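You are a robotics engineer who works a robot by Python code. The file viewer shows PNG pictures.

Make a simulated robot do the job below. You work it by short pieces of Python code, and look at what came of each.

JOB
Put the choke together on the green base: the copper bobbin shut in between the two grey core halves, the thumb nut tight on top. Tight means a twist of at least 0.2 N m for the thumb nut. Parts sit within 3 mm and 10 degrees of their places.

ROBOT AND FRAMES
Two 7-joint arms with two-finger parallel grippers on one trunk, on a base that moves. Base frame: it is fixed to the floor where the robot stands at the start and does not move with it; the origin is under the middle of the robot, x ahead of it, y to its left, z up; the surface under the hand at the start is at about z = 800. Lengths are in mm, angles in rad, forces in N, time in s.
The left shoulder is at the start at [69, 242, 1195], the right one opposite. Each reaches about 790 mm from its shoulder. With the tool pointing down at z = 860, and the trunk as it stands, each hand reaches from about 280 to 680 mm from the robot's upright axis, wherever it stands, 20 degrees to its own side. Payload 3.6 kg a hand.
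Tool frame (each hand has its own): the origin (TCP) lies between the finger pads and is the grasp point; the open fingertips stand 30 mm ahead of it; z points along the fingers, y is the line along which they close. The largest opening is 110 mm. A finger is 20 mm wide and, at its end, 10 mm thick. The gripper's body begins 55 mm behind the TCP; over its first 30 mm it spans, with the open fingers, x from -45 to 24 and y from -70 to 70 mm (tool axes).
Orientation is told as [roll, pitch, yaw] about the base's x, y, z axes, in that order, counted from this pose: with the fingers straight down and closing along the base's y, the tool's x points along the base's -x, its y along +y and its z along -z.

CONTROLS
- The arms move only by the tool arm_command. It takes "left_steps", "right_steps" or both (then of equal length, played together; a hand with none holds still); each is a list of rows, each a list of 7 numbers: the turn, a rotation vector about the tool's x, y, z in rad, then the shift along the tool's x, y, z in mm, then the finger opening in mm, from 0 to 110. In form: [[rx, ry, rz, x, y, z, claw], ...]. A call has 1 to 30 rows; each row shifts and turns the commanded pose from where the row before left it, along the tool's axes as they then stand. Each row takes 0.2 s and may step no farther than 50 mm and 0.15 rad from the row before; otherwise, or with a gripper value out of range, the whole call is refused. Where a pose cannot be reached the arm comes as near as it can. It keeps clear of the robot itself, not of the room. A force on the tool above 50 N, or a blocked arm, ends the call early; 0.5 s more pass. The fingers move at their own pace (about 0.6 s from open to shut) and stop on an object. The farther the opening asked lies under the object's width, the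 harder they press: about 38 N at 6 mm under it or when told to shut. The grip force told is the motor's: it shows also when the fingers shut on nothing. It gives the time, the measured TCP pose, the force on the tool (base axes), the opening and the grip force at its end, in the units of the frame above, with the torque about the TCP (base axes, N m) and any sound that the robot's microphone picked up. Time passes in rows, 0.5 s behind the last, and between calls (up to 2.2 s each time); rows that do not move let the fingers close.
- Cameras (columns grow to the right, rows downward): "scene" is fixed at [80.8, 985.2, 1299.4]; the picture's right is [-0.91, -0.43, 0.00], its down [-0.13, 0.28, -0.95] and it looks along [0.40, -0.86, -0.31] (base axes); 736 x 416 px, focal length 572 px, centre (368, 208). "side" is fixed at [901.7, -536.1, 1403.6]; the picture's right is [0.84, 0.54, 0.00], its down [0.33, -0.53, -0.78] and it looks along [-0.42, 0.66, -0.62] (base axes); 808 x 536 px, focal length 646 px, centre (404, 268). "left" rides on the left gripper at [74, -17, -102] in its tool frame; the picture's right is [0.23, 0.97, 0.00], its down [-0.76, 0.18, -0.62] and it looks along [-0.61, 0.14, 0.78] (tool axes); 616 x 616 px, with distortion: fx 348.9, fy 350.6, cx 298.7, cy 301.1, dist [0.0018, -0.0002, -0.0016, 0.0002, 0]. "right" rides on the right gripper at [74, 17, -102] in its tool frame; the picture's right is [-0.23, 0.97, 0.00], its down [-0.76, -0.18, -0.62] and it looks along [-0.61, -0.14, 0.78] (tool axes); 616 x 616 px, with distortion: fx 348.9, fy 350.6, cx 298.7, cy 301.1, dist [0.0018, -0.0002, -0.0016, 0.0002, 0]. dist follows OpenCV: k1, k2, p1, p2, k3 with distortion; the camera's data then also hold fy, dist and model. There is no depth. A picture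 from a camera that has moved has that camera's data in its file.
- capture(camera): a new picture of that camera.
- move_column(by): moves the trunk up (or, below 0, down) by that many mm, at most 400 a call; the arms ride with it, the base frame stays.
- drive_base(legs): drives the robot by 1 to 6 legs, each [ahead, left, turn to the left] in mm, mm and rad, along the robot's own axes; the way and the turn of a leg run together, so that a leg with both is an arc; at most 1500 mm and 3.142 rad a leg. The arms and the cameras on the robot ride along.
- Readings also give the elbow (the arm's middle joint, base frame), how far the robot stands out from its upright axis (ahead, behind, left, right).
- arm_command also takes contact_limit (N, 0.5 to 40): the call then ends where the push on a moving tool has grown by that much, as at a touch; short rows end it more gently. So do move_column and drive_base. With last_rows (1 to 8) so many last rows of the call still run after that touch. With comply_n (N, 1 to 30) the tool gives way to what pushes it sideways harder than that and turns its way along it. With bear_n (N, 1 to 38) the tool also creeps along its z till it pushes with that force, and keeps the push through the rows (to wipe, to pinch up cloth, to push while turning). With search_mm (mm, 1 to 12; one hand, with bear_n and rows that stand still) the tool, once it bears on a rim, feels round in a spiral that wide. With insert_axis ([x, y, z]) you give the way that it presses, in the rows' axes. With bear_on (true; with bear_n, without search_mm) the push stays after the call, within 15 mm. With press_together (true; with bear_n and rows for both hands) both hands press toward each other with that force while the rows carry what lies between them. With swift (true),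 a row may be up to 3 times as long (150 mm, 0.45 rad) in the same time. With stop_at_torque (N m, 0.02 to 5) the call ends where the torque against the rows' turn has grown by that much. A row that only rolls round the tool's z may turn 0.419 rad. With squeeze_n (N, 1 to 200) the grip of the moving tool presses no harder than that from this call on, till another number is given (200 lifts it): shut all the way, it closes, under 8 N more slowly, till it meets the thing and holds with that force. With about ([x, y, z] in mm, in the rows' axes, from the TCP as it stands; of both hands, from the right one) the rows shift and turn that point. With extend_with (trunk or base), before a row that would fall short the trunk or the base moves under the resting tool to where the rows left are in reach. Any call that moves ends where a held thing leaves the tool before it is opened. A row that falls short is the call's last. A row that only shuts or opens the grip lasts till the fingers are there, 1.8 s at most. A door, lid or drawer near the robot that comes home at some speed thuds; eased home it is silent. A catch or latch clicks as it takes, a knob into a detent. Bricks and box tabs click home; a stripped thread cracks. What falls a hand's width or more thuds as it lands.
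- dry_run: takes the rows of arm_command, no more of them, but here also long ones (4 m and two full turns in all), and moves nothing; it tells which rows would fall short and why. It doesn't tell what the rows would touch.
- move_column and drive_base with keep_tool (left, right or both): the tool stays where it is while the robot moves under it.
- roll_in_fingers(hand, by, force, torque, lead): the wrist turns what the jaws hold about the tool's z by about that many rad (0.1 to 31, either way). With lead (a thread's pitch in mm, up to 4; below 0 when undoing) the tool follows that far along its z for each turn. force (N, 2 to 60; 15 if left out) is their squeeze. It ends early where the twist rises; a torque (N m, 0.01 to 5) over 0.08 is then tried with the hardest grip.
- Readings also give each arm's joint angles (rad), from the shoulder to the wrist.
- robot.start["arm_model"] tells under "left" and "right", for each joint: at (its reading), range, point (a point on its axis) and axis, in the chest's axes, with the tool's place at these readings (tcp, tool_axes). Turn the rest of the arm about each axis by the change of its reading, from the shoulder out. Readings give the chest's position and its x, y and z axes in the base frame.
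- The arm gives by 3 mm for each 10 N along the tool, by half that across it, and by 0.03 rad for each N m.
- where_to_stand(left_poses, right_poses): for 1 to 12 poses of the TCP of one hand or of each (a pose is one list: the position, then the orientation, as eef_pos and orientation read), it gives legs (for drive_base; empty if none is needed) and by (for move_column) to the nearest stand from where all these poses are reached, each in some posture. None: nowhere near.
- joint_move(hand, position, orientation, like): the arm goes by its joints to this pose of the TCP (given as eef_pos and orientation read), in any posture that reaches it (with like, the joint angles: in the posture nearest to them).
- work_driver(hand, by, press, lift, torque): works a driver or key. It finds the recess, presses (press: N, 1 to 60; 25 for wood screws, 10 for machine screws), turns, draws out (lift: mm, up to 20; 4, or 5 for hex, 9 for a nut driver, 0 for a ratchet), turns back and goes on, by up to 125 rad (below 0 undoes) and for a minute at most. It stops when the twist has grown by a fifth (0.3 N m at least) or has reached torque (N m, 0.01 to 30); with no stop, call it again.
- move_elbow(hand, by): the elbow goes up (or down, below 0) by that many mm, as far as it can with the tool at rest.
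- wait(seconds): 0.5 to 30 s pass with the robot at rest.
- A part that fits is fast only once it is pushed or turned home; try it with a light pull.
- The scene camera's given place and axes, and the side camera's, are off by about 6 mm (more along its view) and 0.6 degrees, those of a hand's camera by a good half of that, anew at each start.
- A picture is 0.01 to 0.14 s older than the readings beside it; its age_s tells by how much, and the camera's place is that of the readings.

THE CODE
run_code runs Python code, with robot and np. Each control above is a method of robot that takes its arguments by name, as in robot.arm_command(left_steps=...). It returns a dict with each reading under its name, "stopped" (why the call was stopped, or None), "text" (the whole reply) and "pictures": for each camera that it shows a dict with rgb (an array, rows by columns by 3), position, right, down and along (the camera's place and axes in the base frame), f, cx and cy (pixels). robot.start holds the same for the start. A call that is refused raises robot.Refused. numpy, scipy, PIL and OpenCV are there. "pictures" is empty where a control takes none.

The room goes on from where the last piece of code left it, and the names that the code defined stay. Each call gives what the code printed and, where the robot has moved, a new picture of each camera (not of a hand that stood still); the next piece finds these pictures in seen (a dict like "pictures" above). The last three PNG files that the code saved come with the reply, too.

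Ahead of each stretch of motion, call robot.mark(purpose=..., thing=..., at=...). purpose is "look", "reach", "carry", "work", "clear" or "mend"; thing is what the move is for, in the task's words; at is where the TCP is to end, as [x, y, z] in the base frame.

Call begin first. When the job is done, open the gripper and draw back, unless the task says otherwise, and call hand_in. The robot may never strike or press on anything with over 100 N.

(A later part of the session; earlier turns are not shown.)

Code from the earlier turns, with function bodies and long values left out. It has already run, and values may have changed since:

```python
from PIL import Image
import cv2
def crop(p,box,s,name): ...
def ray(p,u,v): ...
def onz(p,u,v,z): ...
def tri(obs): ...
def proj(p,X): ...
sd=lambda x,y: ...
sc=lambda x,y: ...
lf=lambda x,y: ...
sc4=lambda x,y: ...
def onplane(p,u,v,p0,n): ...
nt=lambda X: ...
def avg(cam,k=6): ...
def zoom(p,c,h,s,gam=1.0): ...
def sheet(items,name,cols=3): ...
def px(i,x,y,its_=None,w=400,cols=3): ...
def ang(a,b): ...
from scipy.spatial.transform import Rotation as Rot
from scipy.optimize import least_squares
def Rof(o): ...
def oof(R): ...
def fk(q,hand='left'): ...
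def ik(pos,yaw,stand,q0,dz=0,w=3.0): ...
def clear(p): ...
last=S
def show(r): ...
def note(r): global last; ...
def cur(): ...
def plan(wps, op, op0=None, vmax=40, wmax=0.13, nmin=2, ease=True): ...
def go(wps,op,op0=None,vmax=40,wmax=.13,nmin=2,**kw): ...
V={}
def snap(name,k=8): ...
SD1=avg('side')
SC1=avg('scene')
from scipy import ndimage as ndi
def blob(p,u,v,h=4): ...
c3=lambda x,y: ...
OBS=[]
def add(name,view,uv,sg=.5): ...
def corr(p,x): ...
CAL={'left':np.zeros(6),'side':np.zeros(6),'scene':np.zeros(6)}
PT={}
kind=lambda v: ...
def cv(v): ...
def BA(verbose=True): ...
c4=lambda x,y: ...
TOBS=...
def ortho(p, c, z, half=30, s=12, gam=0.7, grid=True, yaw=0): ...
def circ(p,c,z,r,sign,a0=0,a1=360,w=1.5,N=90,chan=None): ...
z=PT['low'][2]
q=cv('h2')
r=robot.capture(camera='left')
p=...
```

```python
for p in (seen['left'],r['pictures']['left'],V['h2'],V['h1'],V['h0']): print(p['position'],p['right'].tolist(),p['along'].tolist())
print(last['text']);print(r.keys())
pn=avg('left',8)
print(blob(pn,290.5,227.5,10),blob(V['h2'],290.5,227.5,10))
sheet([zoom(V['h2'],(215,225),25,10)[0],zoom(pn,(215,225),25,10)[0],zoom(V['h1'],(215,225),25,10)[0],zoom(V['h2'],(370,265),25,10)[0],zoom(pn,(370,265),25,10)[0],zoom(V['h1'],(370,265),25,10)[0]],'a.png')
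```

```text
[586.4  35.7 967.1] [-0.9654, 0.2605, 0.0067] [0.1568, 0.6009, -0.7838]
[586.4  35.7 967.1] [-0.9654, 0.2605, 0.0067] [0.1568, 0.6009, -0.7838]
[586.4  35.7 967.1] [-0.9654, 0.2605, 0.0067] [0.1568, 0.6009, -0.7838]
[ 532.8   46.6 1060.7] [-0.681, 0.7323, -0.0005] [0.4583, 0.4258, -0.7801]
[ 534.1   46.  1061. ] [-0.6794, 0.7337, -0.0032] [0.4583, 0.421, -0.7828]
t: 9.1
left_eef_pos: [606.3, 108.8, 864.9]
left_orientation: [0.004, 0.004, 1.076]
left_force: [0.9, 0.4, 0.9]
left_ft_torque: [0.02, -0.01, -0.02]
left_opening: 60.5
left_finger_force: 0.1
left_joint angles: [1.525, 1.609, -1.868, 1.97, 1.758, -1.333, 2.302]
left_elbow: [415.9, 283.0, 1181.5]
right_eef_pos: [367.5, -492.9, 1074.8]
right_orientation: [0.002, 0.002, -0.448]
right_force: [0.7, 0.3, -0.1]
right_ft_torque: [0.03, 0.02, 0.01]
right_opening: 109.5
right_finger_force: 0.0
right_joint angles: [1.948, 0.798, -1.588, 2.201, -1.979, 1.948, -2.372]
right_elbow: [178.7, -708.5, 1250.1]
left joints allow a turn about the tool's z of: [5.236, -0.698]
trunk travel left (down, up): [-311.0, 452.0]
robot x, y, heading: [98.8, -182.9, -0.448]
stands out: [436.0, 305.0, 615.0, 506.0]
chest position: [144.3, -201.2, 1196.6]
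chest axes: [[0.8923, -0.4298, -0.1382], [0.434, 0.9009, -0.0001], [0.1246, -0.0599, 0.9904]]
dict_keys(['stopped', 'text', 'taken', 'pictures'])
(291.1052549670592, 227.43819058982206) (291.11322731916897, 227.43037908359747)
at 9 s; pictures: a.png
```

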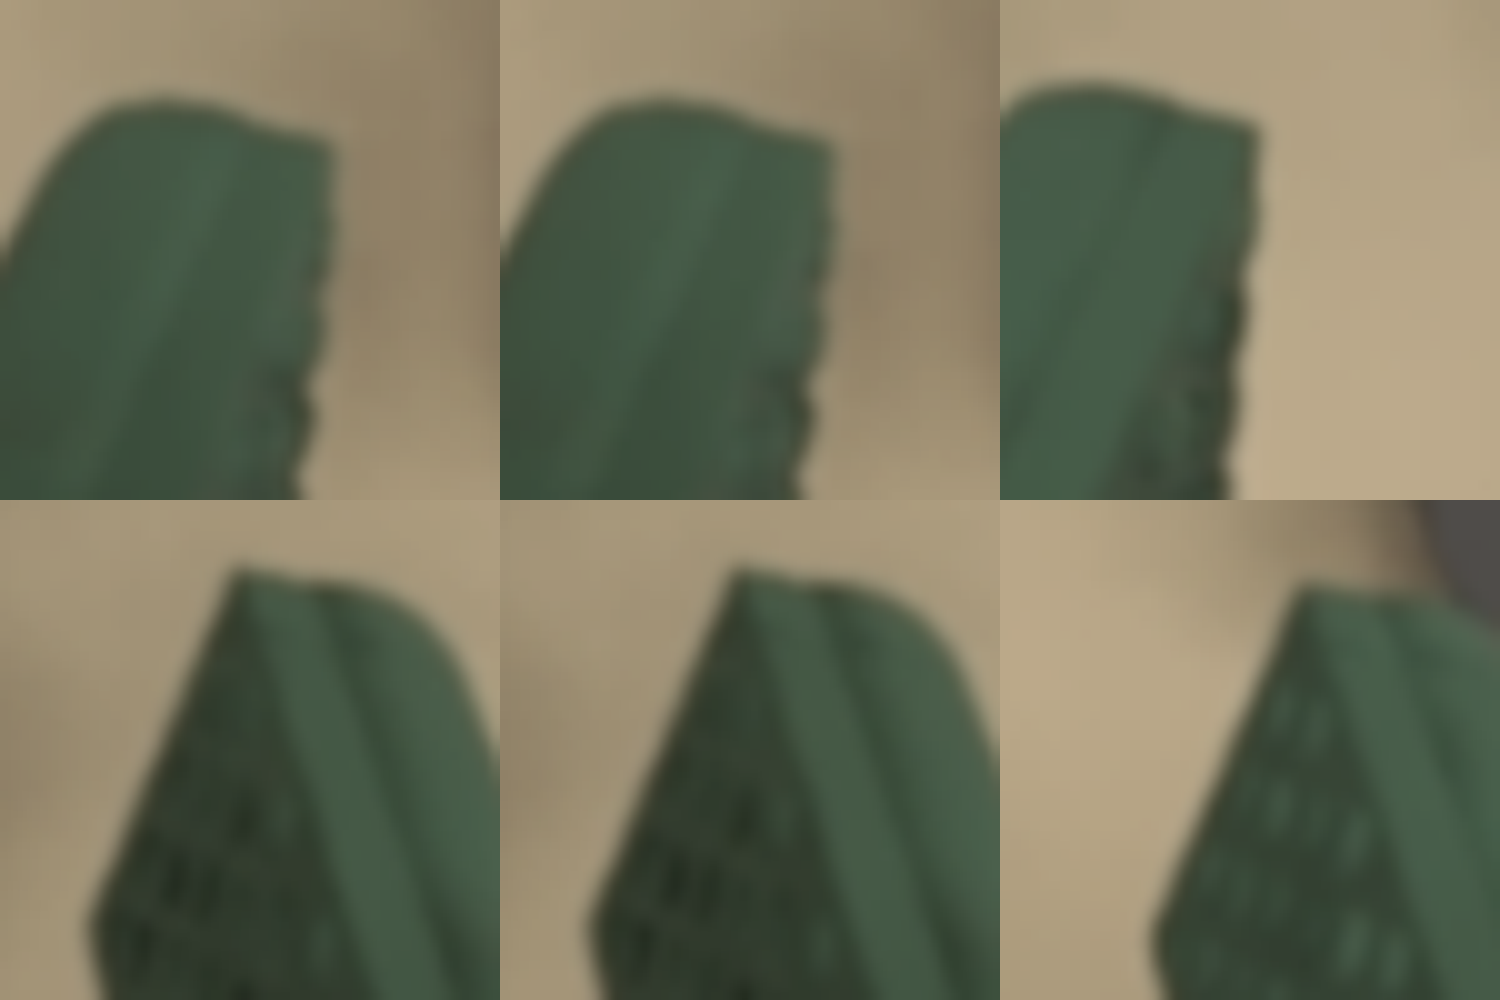

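```python
CT=np.array([74,-17.2,-102.]);MT=np.array([[.2266,.974,0],[-.7623,.1773,-.6224],[-.6062,.141,.7827]]).T
U,_,Vt=np.linalg.svd(MT);MT=U@Vt
def settool(p):
    M=np.array([p['right'],p['down'],p['along']]).T;U,_,Vt=np.linalg.svd(M);p['R']=U@Vt@MT.T;p['tcp']=p['position']-p['R']@CT
def snap(name,k=8):
    robot.capture(camera='left');p=avg('left',k);settool(p);p['op']=last['left_opening'];p['read']=cur();V[name]=p
    print(name,'tcp by cam',p['tcp'],oof(p['R']).round(4).tolist());return p
for k in ('start','h0','h1','h2'): settool(V[k]);print(k,V[k]['tcp'],oof(V[k]['R']).round(4).tolist())
V['side']['tcp'],V['side']['R']=V['h1']['tcp'],V['h1']['R']
TOBS=[(v,T+[0,np.sign(T[1])*1.,0],uv,sg*.6 if v!='side' else sg) for v,T,uv,sg in TOBS]
BA()
c=circ(cv('h2'),PT['low'],PT['low'][2],8.5,-1)[0];print(c)
rp=robot.capture(camera='right')['pictures']['right'];print(rp['position'],rp['right'].tolist(),rp['along'].tolist())
go([[c[0],c[1],833,62.3]],54,vmax=20)
snap('g0')
note(robot.arm_command(left_steps=[[0,0,0,0,0,0,0]],squeeze_n=25))
p=snap('g1')
rp=robot.capture(camera='right')['pictures']['right'];print(rp['position'],rp['right'].tolist(),rp['along'].tolist())
if 36<last['left_opening']<45:
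    robot.mark(purpose='carry',thing='lower grey core half',at=[700,-1,847])
    go([[612,102,875,58],[660,35,905,32],[690,-3,905,13]],0)
    snap('s0')
crop(V['g1'],(160,150,460,410),4,'a.png')
```

```text
start [ 422.31  188.83 1129.36] [0.0002, 0.0006, 0.0015]
h0 [590.06  97.36 958.99] [-0.0031, -0.0006, 0.5184]
h1 [588.78  98.58 959.01] [0.0005, -0.0041, 0.5206]
h2 [605.5  109.04 864.96] [0.0061, 0.0033, 1.0787]
left [ 1.1  -0.41 -1.61] [ 0.32  0.53 -0.2 ]
side [-2.9   2.29 -2.82] [ 0.21 -0.48  0.26]
scene [ 3.61  0.36 -0.95] [ 0.05  0.57 -0.25]
left sig [0.49 0.48 1.16] [0.12 0.11 0.2 ]
bob [ 746.05 -143.41  817.68] [1.41 1.61 2.12]
c1 [650.21  39.49 813.47] [0.65 0.62 1.51]
c2 [727.22  56.36 812.93] [0.91 0.71 1.56]
c3 [748.5  -40.06 813.33] [1.14 0.84 1.63]
c4 [672.19 -57.27 813.25] [0.9  0.86 1.54]
ktop [720.66   4.48 836.98] [0.96 0.72 1.49]
low [606.22 108.4  812.62] [0.36 0.61 1.32]
nut [506.34  49.02 812.47] [0.65 0.81 1.28]
plate [540.64 -51.25 800.47] [1.1  1.29 1.68]
sbot [699.55  -0.59 813.94] [0.82 0.67 1.57]
stop [699.54  -0.58 852.34] [0.82 0.67 1.41]
up [562.03 202.98 813.52] [0.51 0.79 1.31]
big [('low', 'h1', array([ 0.1, -0.9])), ('h1', array([ 10. , -34.2,  30. ]), array([1.1, 0.5])), ('h1', array([10. , 34.2, 30. ]), array([-0.1, -0.8])), ('side', array([  0. , -44.2,  30. ]), array([0.3, 0.8])), ('h2', array([ 10.  , -31.25,  30.  ]), array([1.1, 0.5])), ('h2', array([10.  , 31.25, 30.  ]), array([ 0.5, -0.1])), ('h2', array([-10.  ,  31.25,  30.  ]), array([-0. ,  1.6]))]
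[606.3  108.32 812.62]
[ 309.  -443.7 1176.3] [0.6269, 0.7791, -0.0037] [0.4832, -0.3926, -0.7825]
{'stopped': None, 't': 10.3, 'left_eef_pos': [606.7, 107.2, 834.7], 'left_orientation': [-0.002, -0.005, 1.085], 'left_force': [-0.4, 0.9, -0.2], 'left_ft_torque': [0.05, 0.01, 0.01], 'left_opening': 54.5, 'left_finger_force': 0.0, 'left_joint angles': [1.464, 1.559, -1.906, 1.922, 1.676, -1.211, 2.297], 'left_elbow': [427.6, 277.3, 1179.8], 'robot x, y, heading': [98.8, -182.9, -0.448], 'chest position': [144.2, -201.1, 1196.7]}
g0 tcp by cam [606.33 108.62 834.31] [-0.0007, -0.0031, 1.0853]
{'stopped': None, 't': 11.2, 'left_eef_pos': [606.8, 107.2, 834.5], 'left_orientation': [0.001, -0.005, 1.095], 'left_force': [-0.3, 0.4, 0.6], 'left_mean force': [0.2, 0.13, 0.07], 'left_ft_torque': [0.02, -0.03, 0.03], 'left_opening': 40.9, 'left_finger_force': 23.4, 'left_joint angles': [1.463, 1.557, -1.904, 1.92, 1.677, -1.211, 2.302], 'left_elbow': [427.6, 277.3, 1179.8], 'robot x, y, heading': [98.8, -182.9, -0.448], 'chest position': [144.1, -201.2, 1196.7]}
g1 tcp by cam [606.19 108.38 834.21] [-0.0002, -0.0029, 1.0931]
[ 308.9 -443.6 1176.4] [0.6268, 0.7791, -0.0037] [0.4834, -0.3926, -0.7825]
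{'stopped': 'stopped in row 4 (left hand): the held thing left the tool; the commanded pose is now the measured one', 't': 12.7, 'left_eef_pos': [631.3, 78.2, 893.2], 'left_orientation': [-0.005, -0.001, 0.827], 'left_force': [-0.6, -0.3, 0.8], 'left_ft_torque': [0.0, 0.01, 0.01], 'left_opening': 11.3, 'left_finger_force': 0.0, 'left_joint angles': [1.539, 1.534, -1.766, 1.95, 1.843, -1.459, 2.136], 'left_elbow': [434.5, 276.2, 1180.3], 'robot x, y, heading': [98.8, -182.9, -0.448], 'chest position': [144.4, -201.4, 1196.6]}
s0 tcp by cam [631.91  80.01 893.02] [-0.0054, -0.0015, 0.8261]
at 13 s; pictures: scene, left, side, a.png
```

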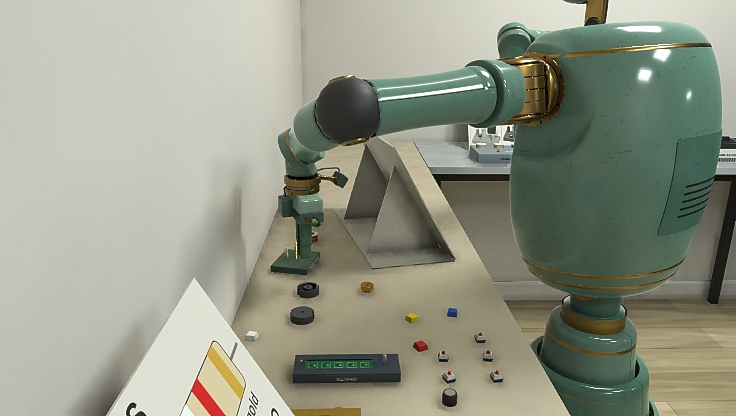

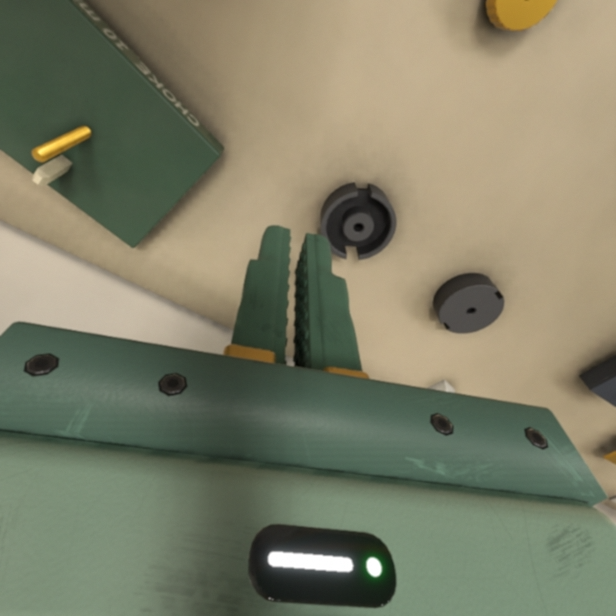

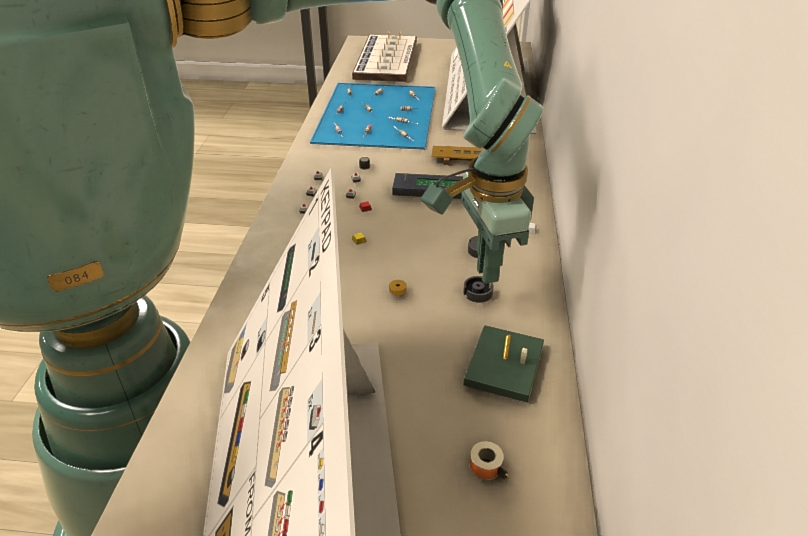

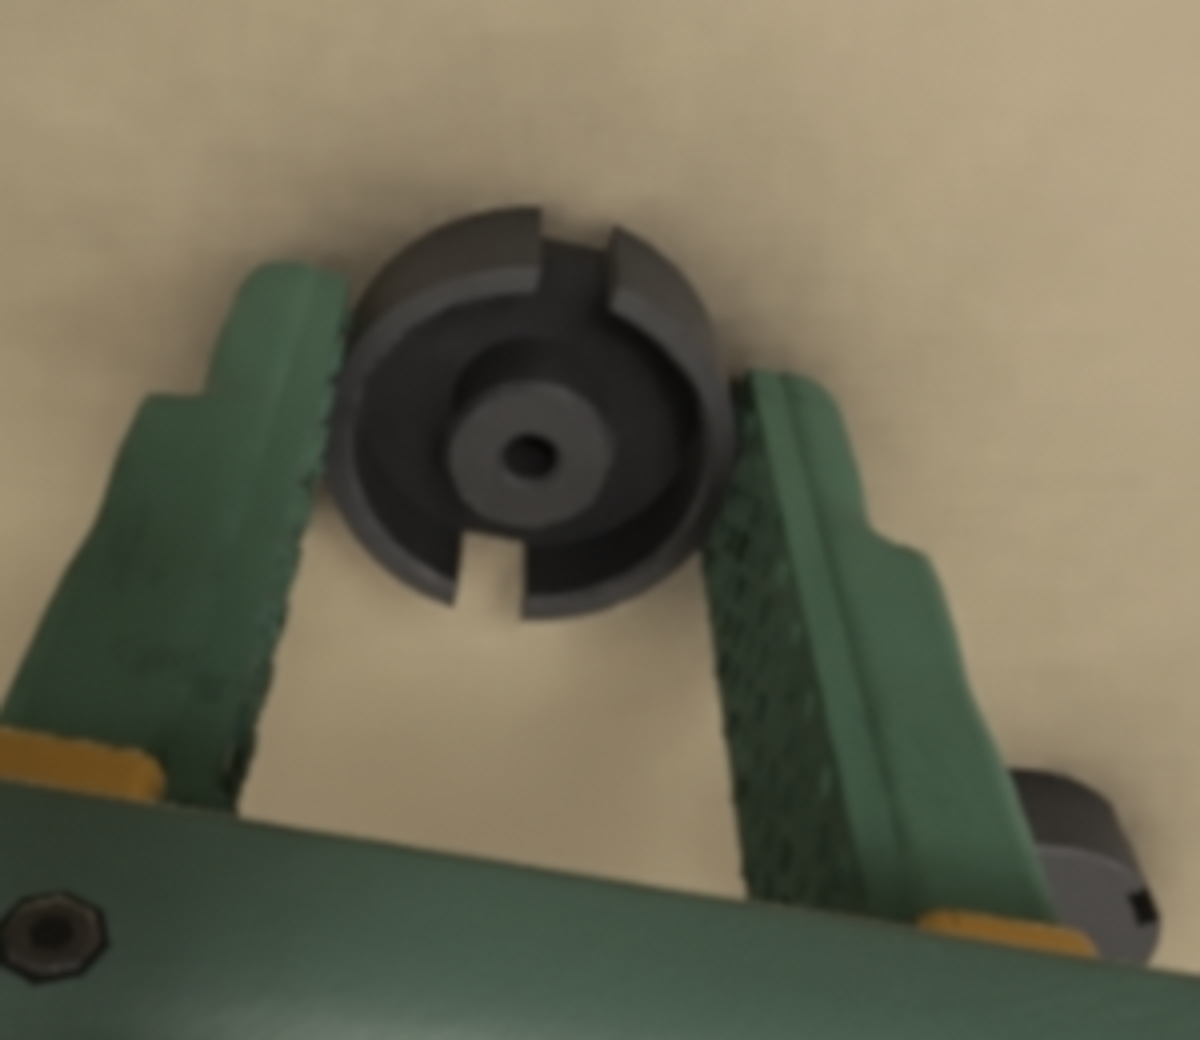

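```python
print(last['text'])
for v in ('g0','g1','s0'):
    q=cv(v);print(v,circ(q,PT['low'],PT['low'][2],8.6,-1,w=2.5),circ(q,PT['low'],PT['low'][2],18.3,1,w=2.5))
crop(V['s0'],(0,0,560,350),2.7,'a.png')
crop(V['g0'],(160,150,460,410),4,'b.png')
SD2=avg('side');SC2=avg('scene')
sheet([zoom(SD1,(479,289),25,8,.6)[0],zoom(SD2,(479,289),25,8,.6)[0],zoom(SC1,(308,289),20,10,.6)[0],zoom(SC2,(308,289),20,10,.6)[0]],'c.png',2)
```

```text
t: 12.7
left_eef_pos: [631.3, 78.2, 893.2]
left_orientation: [-0.005, -0.001, 0.827]
left_force: [-0.6, -0.3, 0.8]
left_ft_torque: [0.0, 0.01, 0.01]
left_opening: 11.3
left_finger_force: 0.0
left_joint angles: [1.539, 1.534, -1.766, 1.95, 1.843, -1.459, 2.136]
left_elbow: [434.5, 276.2, 1180.3]
right_eef_pos: [367.6, -493.0, 1074.7]
right_orientation: [0.002, 0.002, -0.448]
right_force: [0.0, -0.3, -0.3]
right_ft_torque: [0.01, -0.01, 0.05]
right_opening: 109.5
right_finger_force: 0.1
right_joint angles: [1.948, 0.798, -1.588, 2.201, -1.979, 1.948, -2.372]
right_elbow: [178.7, -708.5, 1250.1]
left joints allow a turn about the tool's z of: [5.061, -0.873]
trunk travel left (down, up): [-311.0, 452.0]
robot x, y, heading: [98.8, -182.9, -0.448]
stands out: [437.0, 305.0, 614.0, 507.0]
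chest position: [144.4, -201.4, 1196.6]
chest axes: [[0.8923, -0.4298, -0.1384], [0.434, 0.9009, 0.0], [0.1247, -0.0601, 0.9904]]
stopped in row 4 (left hand): the held thing left the tool; the commanded pose is now the measured one
g0 (array([607.37, 108.29, 812.62]), 8.76, 0.14, 90) (array([607.28, 108.23, 812.62]), 18.42, 0.11, 79)
g1 (array([606.95, 109.08, 812.62]), 8.86, 0.14, 90) (array([606.8 , 109.  , 812.62]), 18.4, 0.12, 77)
s0 (array([606.54, 109.17, 812.62]), 8.72, 0.1, 90) (array([606.61, 108.97, 812.62]), 18.33, 0.1, 81)
at 13 s; pictures: a.png, b.png, c.png
```

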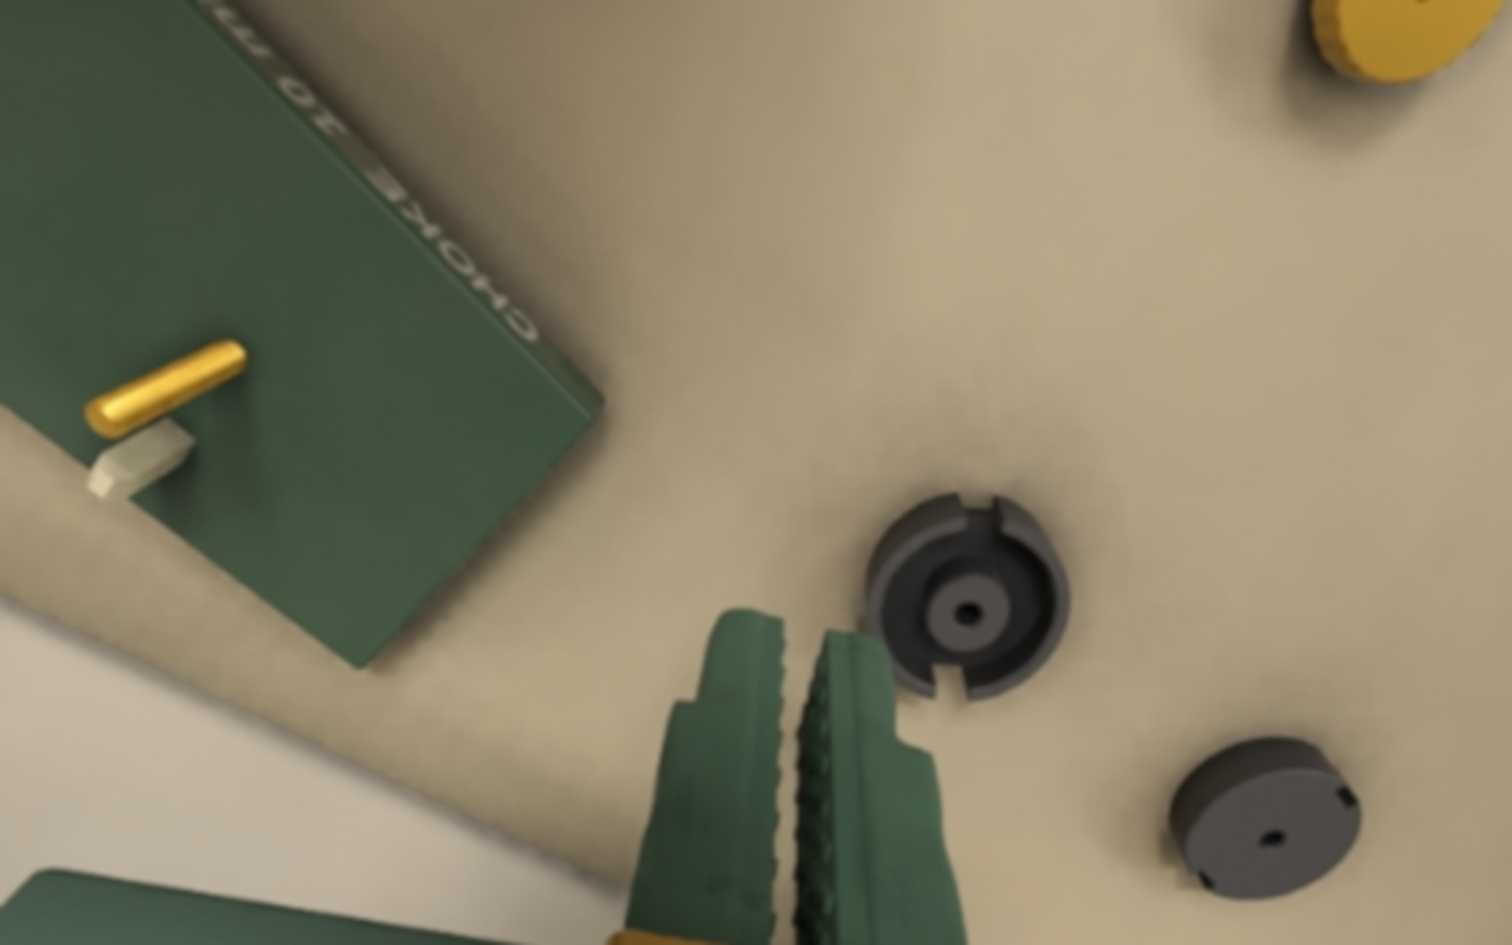

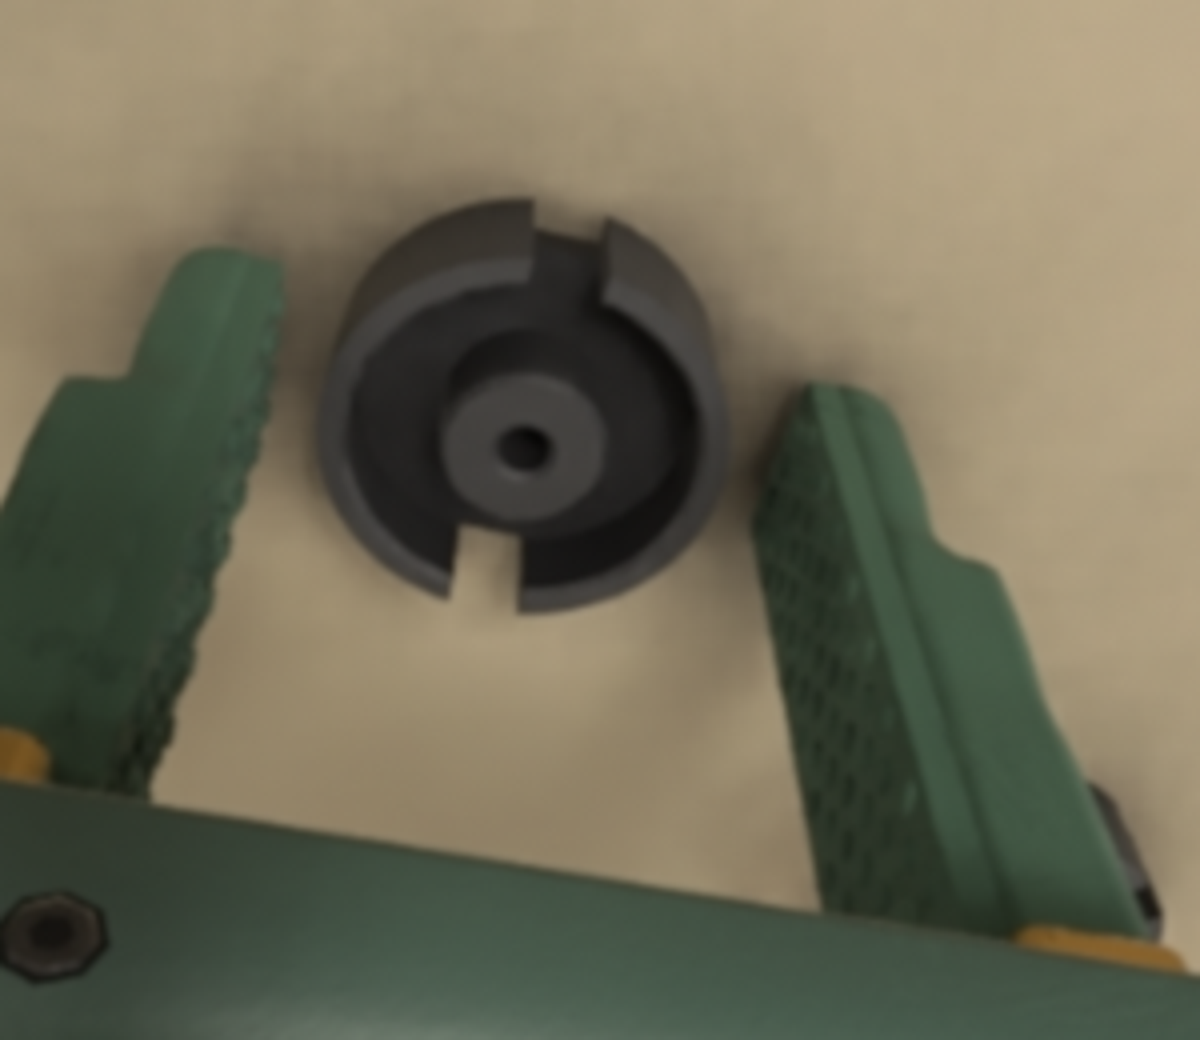

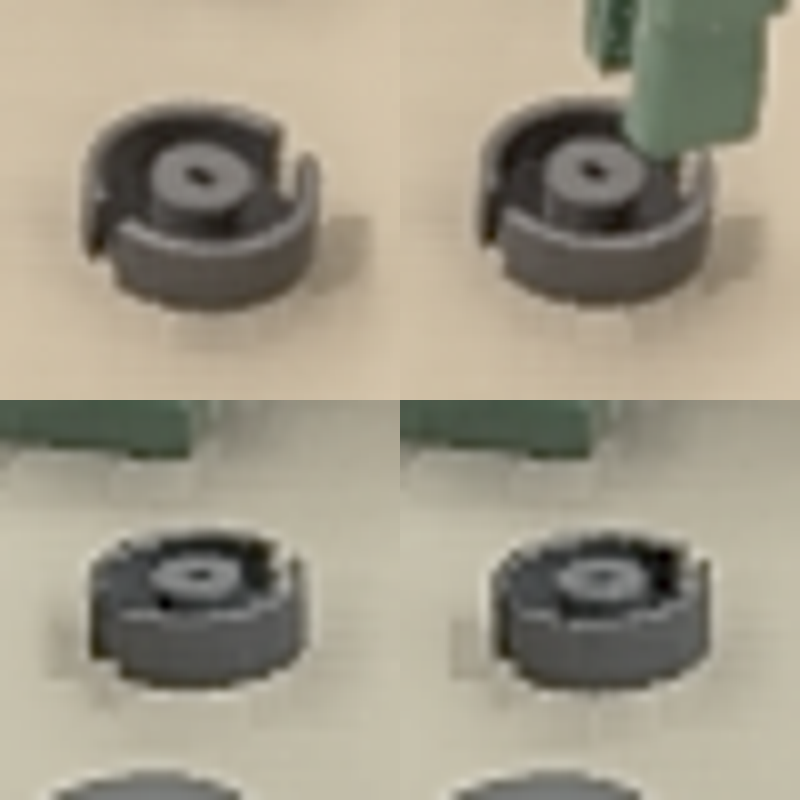

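```python
DV={}
def pert(p,d):
    q=dict(p);Rr=Rot.from_rotvec(d[3:]).as_matrix()
    q['position']=p['tcp']+Rr@(p['position']-p['tcp'])+d[:3];q['tcp']=p['tcp']+d[:3];q['R']=Rr@p['R']
    for a in('right','down','along'):q[a]=Rr@p[a]
    return q
def cv(v):
    q=corr(V[v],CAL[kind(v)])
    return pert(q,DV[v]) if v in DV else q
def BA(verbose=True):
    names=sorted({o[0] for o in OBS});vs_=sorted({o[1] for o in OBS}|{o[0] for o in TOBS});lv=[v for v in vs_ if kind(v)=='left']
    for nm in names:
        if nm not in PT: PT[nm]=tri([(cv(o[1]),*o[2]) for o in OBS if o[0]==nm])[0]
    m=18+3*len(names)
    x0=np.r_[CAL['left'],CAL['side'],CAL['scene'],np.concatenate([PT[k] for k in names]),np.concatenate([DV.get(v,np.zeros(6)) for v in lv])]
    def f(x):
        c={'left':x[:6],'side':x[6:12],'scene':x[12:18]};X=dict(zip(names,x[18:m].reshape(-1,3)));D=dict(zip(lv,x[m:].reshape(-1,6)))
        vs={v:corr(V[v],c[kind(v)]) for v in vs_}
        for v in lv: vs[v]=pert(vs[v],D[v])
        r=[(proj(vs[v],X[nm])[0]-uv)/sg for nm,v,uv,sg in OBS]
        r+=[(proj(vs[v],vs[v]['tcp']+vs[v]['R']@T)[0]-uv)/sg for v,T,uv,sg in TOBS]
        r+=[x[:3]/2.5,x[3:6]/.005,x[6:9]/[5,5,9],x[9:12]/.008,x[12:15]/[5,5,9],x[15:18]/.008,(X['stop']-X['sbot'])[:2]/.05]
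        r+=[np.array([X[k][2]-X['sbot'][2] for k in('c1','c2','c3','c4')])/.15]
        r+=[D[v]/[.5,.5,.5,.0018,.0018,.0018] for v in lv]
        return np.concatenate(r)
    r=least_squares(f,x0,loss='soft_l1',f_scale=2,x_scale='jac');x=r.x
    CAL.update(left=x[:6],side=x[6:12],scene=x[12:18]);PT.update(zip(names,x[18:m].reshape(-1,3)));DV.update(zip(lv,x[m:].reshape(-1,6)))
    sg=np.sqrt(np.diag(np.linalg.inv(r.jac.T@r.jac)))
    if verbose:
        for k in CAL:print(k,CAL[k][:3],np.degrees(CAL[k][3:]))
        print('left sig',sg[:3],np.degrees(sg[3:6]))
        for i,k in enumerate(names):print(k,PT[k],sg[18+3*i:21+3*i])
        for v in lv:print(' dv',v,DV[v][:3],DV[v][3:]*1000)
        print('big',[(o[0],o[1],(r.fun[2*i:2*i+2]*o[3]).round(1)) for i,o in enumerate(OBS+TOBS) if np.abs(r.fun[2*i:2*i+2]).max()>1.8])
c27=lambda x,y:(x/2.7-.5,y/2.7-.5)
add('low','g0',proj(cv('g0'),np.array([607.33,108.26,812.62]))[0],.3)
add('up','s0',blob(V['s0'],*c27(1272,838),8),.3)
for nm,a in [('stop',(102,418)),('sbot',(231,356)),('ktop',(99,489)),('c1',(591,420)),('c2',(360,668))]: add(nm,'s0',c27(*a),.7)
TOBS+=[('g0',np.array([10,28.25,30]),np.array([160+810/4-.5,150+384/4-.5]),1.5),('g0',np.array([-10,28.25,30]),np.array([160+752/4-.5,150+528/4-.5]),1.5),('s0',np.array([10,-6.65,30]),np.array(c27(783,620)),1.5),('s0',np.array([10,6.65,30]),np.array(c27(828,630)),1.5)]
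TOBS=TOBS[:-2]
BA()
q=cv('s0');z=PT['low'][2];c=circ(q,PT['low'],z,8.6,-1,w=2.5)[0];print(c)
print(ang(onz(q,*c27(984,531),z),onz(q,*c27(951,700),z)))
q=cv('g0')
# wall height from the near slot's vertical edges
for a,b in [((532,262),(533,198)),((603,282),(609,217))]:
    T=onz(q,160+a[0]/4-.5,150+a[1]/4-.5,z);o,d=ray(q,160+b[0]/4-.5,150+b[1]/4-.5);s=((T-o)[:2]@d[:2])/(d[:2]@d[:2]);print(T,o+s*d)
sheet([ortho(cv('s0'),c,z,25,12,yaw=57),ortho(cv('s0'),PT['up'],PT['up'][2],25,12,yaw=13.5)],'a.png',2)
```

```text
left [ 1.68 -0.79 -1.28] [ 0.17  0.37 -0.18]
side [-3.58  3.   -3.12] [ 0.23 -0.4   0.23]
scene [ 3.19  0.57 -0.42] [ 0.05  0.56 -0.17]
left sig [0.48 0.47 0.99] [0.14 0.15 0.18]
bob [ 746.75 -143.67  817.52] [1.4  1.59 1.94]
c1 [651.05  39.3  813.22] [0.63 0.62 1.22]
c2 [727.56  56.15 813.19] [0.91 0.75 1.22]
c3 [749.27 -40.47 813.22] [1.13 0.95 1.23]
c4 [672.73 -57.51 813.21] [0.91 0.87 1.23]
ktop [721.79   4.37 837.28] [0.98 0.76 1.27]
low [607.19 108.5  812.59] [0.45 0.63 1.15]
nut [507.24  49.15 812.19] [0.64 0.75 1.17]
plate [541.45 -51.35 800.2 ] [1.06 1.18 1.51]
sbot [700.38  -0.91 813.22] [0.83 0.71 1.22]
stop [700.37  -0.91 852.02] [0.83 0.71 1.14]
up [562.89 202.93 813.32] [0.54 0.77 1.04]
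 dv g0 [0.01 0.07 0.04] [ 0.02 -0.    0.  ]
 dv h1 [ 0.07 -0.25 -0.03] [-0.99 -0.35  0.55]
 dv h2 [ 1.03 -0.23  0.3 ] [-0.09 -0.57 -0.32]
 dv s0 [-1.09  0.23 -0.33] [0.24 0.86 0.12]
 dv start [-0.01  0.17 -0.04] [0.89 0.12 0.3 ]
big []
[605.53 109.52 812.59]
(56.6, 39.1)
[601.03  88.79 812.59] [601.11  88.76 797.31]
[594.96  92.45 812.59] [593.93  92.61 797.56]
at 13 s; pictures: a.png
```

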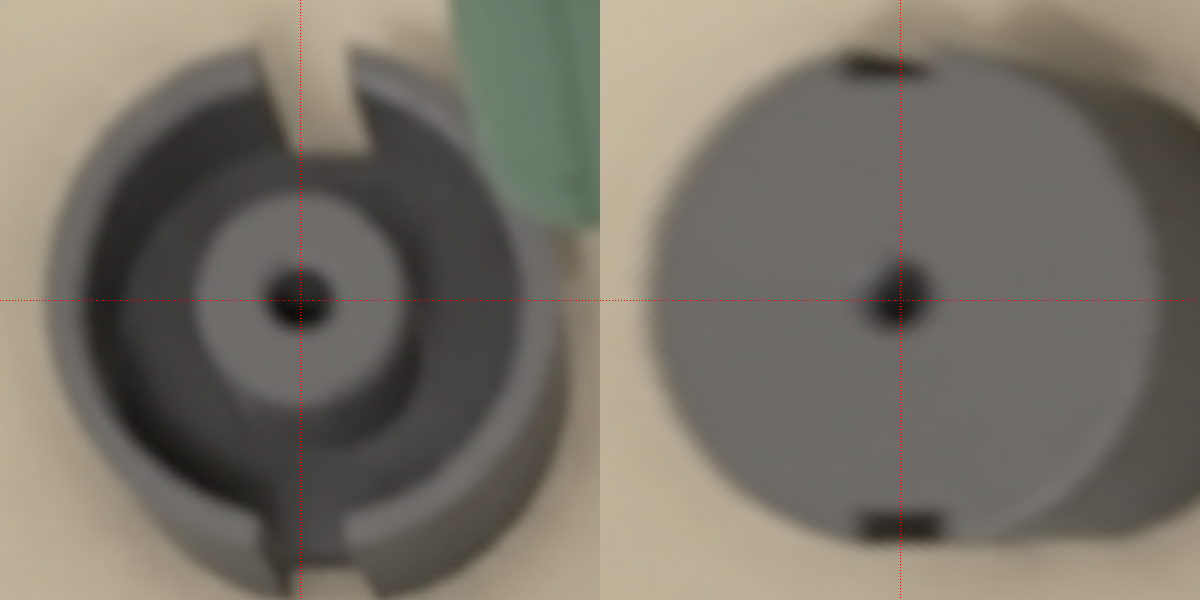

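```python
robot.mark(purpose='mend',thing='lower grey core half',at=[605.5,109.5,830.5])
rows=plan([[608,106,872,55],[605.6,109.5,850,56.6],[605.6,109.5,830.5,56.6]],56,vmax=18)
note(robot.arm_command(left_steps=rows))
p=snap('g2');q=cv('g2');c=circ(q,c,z,8.6,-1,w=2.5)[0];print(c,q['R'].T@(c-q['tcp']))
SD2=avg('side');SC2=avg('scene')
sheet([zoom(SD2,(479,279),40,8,.6)[0],zoom(SC2,(308,279),32,10,.6)[0]],'c.png',2)
```

```text
{'stopped': None, 't': 14.8, 'left_eef_pos': [603.8, 111.2, 832.0], 'left_orientation': [-0.002, -0.002, 0.987], 'left_force': [-0.7, 0.1, 0.2], 'left_ft_torque': [-0.01, -0.01, 0.0], 'left_opening': 56.1, 'left_finger_force': 0.1, 'left_joint angles': [1.4, 1.562, -1.855, 1.92, 1.667, -1.194, 2.189], 'left_elbow': [429.6, 277.0, 1180.0], 'robot x, y, heading': [98.8, -182.9, -0.448], 'chest position': [144.3, -201.2, 1196.6]}
g2 tcp by cam [603.96 109.38 831.01] [0.0001, -0.0028, 0.9873]
[605.59 108.19 812.59] [ 0.15 -2.02 18.42]
at 15 s; pictures: scene, left, side, c.png
```

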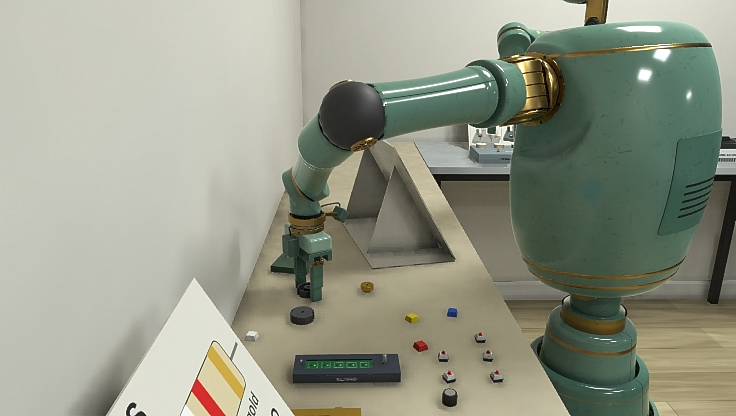

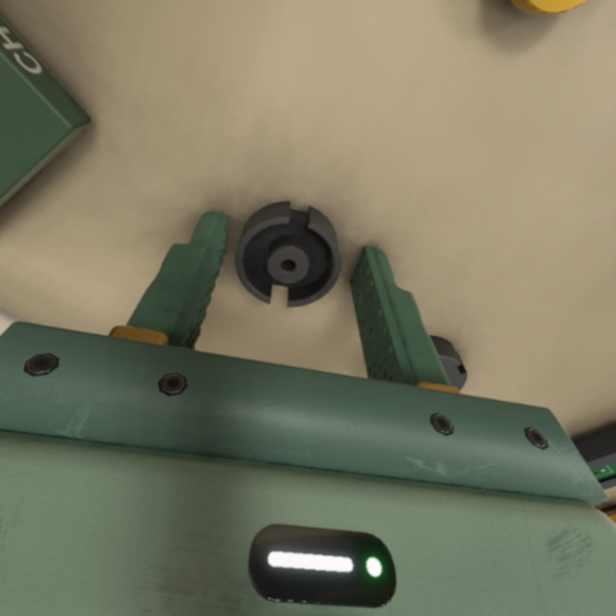

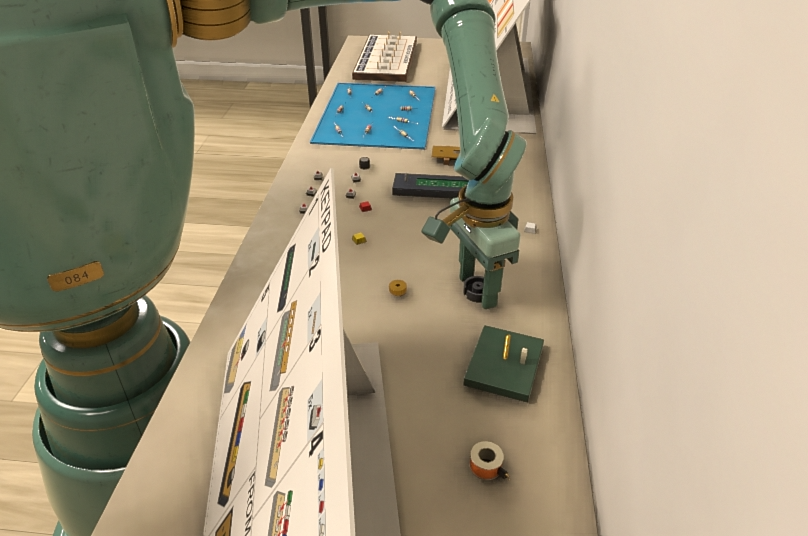

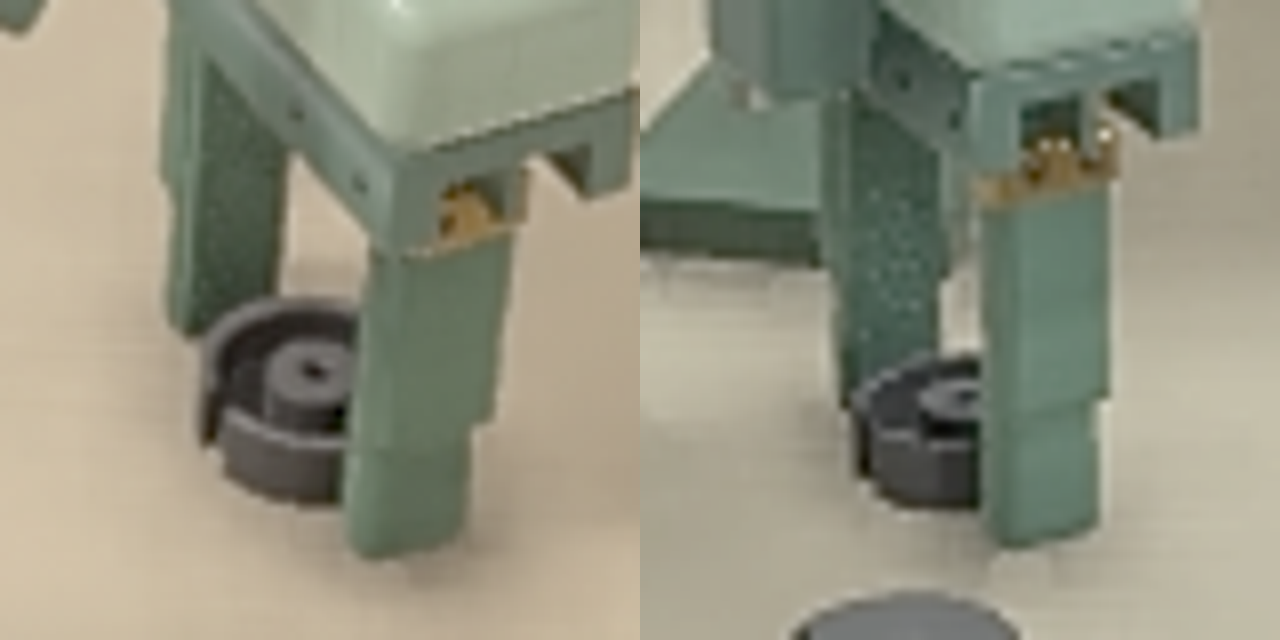

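```python
note(robot.arm_command(left_steps=[[0,0,0,0,-1.8,1.0,48],[0,0,0,0,0,0,0],[0,0,0,0,0,0,0]],squeeze_n=200))
p=snap('g3')
robot.mark(purpose='carry',thing='lower grey core half',at=[700,-1,845])
note(robot.arm_command(left_steps=[[0,0,0,0,0,-d,0] for d in (2,4,7,10,10,7)]))
p=snap('g4')
sheet([zoom(V['g3'],(292,260),80,4,.7)[0],zoom(V['g4'],(292,260),80,4,.7)[0]],'c.png',2)
```

```text
{'stopped': None, 't': 15.7, 'left_eef_pos': [605.3, 110.8, 830.1], 'left_orientation': [-0.001, -0.002, 0.987], 'left_force': [-0.9, -0.1, 1.7], 'left_mean force': [-0.37, 0.53, 1.57], 'left_ft_torque': [-0.02, -0.01, 0.0], 'left_opening': 40.9, 'left_finger_force': 38.0, 'left_joint angles': [1.398, 1.557, -1.854, 1.916, 1.667, -1.194, 2.189], 'left_elbow': [426.5, 276.0, 1177.6], 'robot x, y, heading': [98.8, -182.9, -0.448], 'chest position': [144.0, -201.2, 1196.6]}
g3 tcp by cam [605.64 110.16 830.1 ] [-0.0021, -0.0032, 0.9864]
{'stopped': None, 't': 17.3, 'left_eef_pos': [605.2, 108.4, 871.1], 'left_orientation': [-0.001, -0.002, 0.987], 'left_force': [-0.3, -0.1, -0.7], 'left_ft_torque': [-0.01, 0.0, 0.02], 'left_opening': 40.9, 'left_finger_force': 38.5, 'left_joint angles': [1.443, 1.621, -1.773, 1.986, 1.759, -1.344, 2.22], 'left_elbow': [414.0, 284.4, 1185.2], 'robot x, y, heading': [98.8, -182.9, -0.448], 'chest position': [144.2, -201.2, 1196.6]}
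g4 tcp by cam [604.96 109.55 870.5 ] [0.0022, -0.0036, 0.9868]
at 17 s; pictures: scene, left, side, c.png
```

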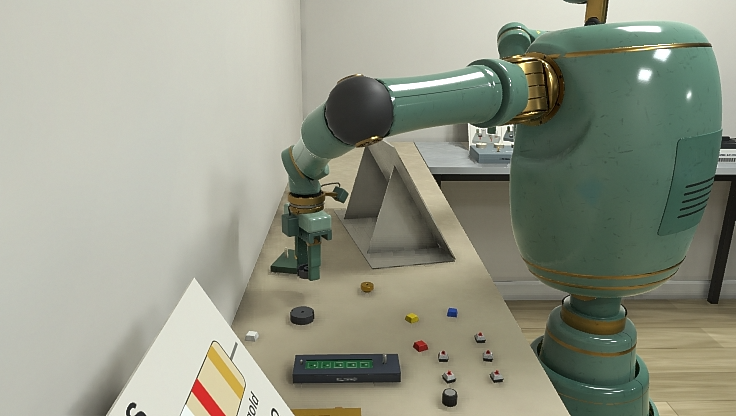

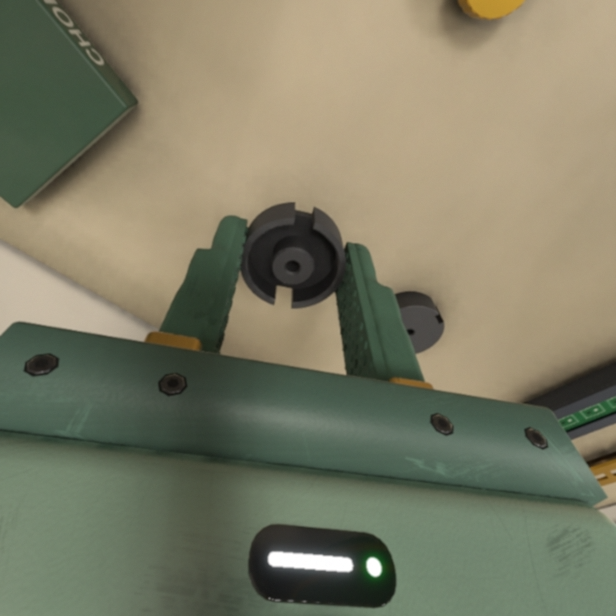

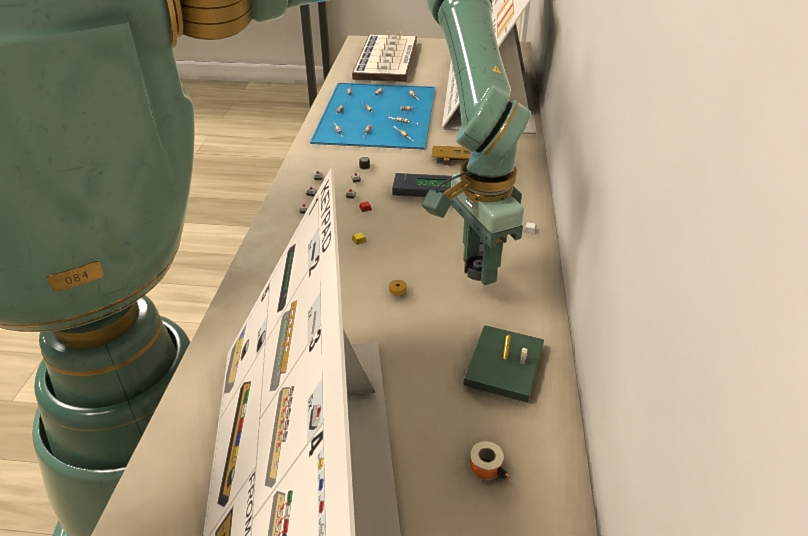

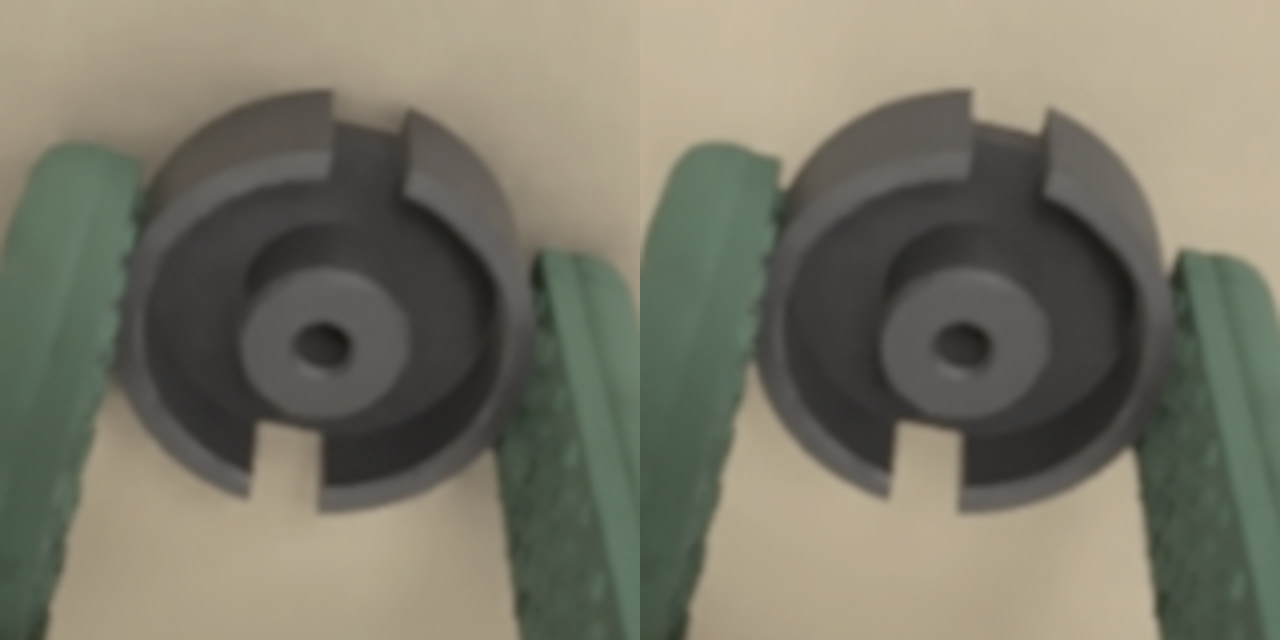

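```python
go([[650,55,897,35],[700.4,-0.9,894,12.5]],0,vmax=30,wmax=.12)
p=snap('s1');V['side1']=avg('side');V['scene1']=avg('scene')
crop(p,(120,0,480,330),3.5,'a.png')
sheet([zoom(V['side1'],(507,335),40,8,.7)[0],zoom(V['scene1'],(296,240),32,10,.7)[0]],'c.png',2)
```

```text
{'stopped': None, 't': 19.6, 'left_eef_pos': [700.1, 0.7, 892.1], 'left_orientation': [0.006, -0.003, 0.22], 'left_force': [-0.5, -0.8, 0.2], 'left_ft_torque': [-0.02, -0.02, 0.0], 'left_opening': 40.9, 'left_finger_force': 38.4, 'left_joint angles': [1.55, 1.204, -1.721, 1.667, 1.923, -1.524, 1.595], 'left_elbow': [510.6, 199.2, 1168.3], 'robot x, y, heading': [98.8, -182.9, -0.448], 'chest position': [144.3, -201.2, 1196.6]}
s1 tcp by cam [700.41   1.57 893.51] [0.0047, -0.003, 0.2214]
at 20 s; pictures: scene, left, side, a.png, c.png
```

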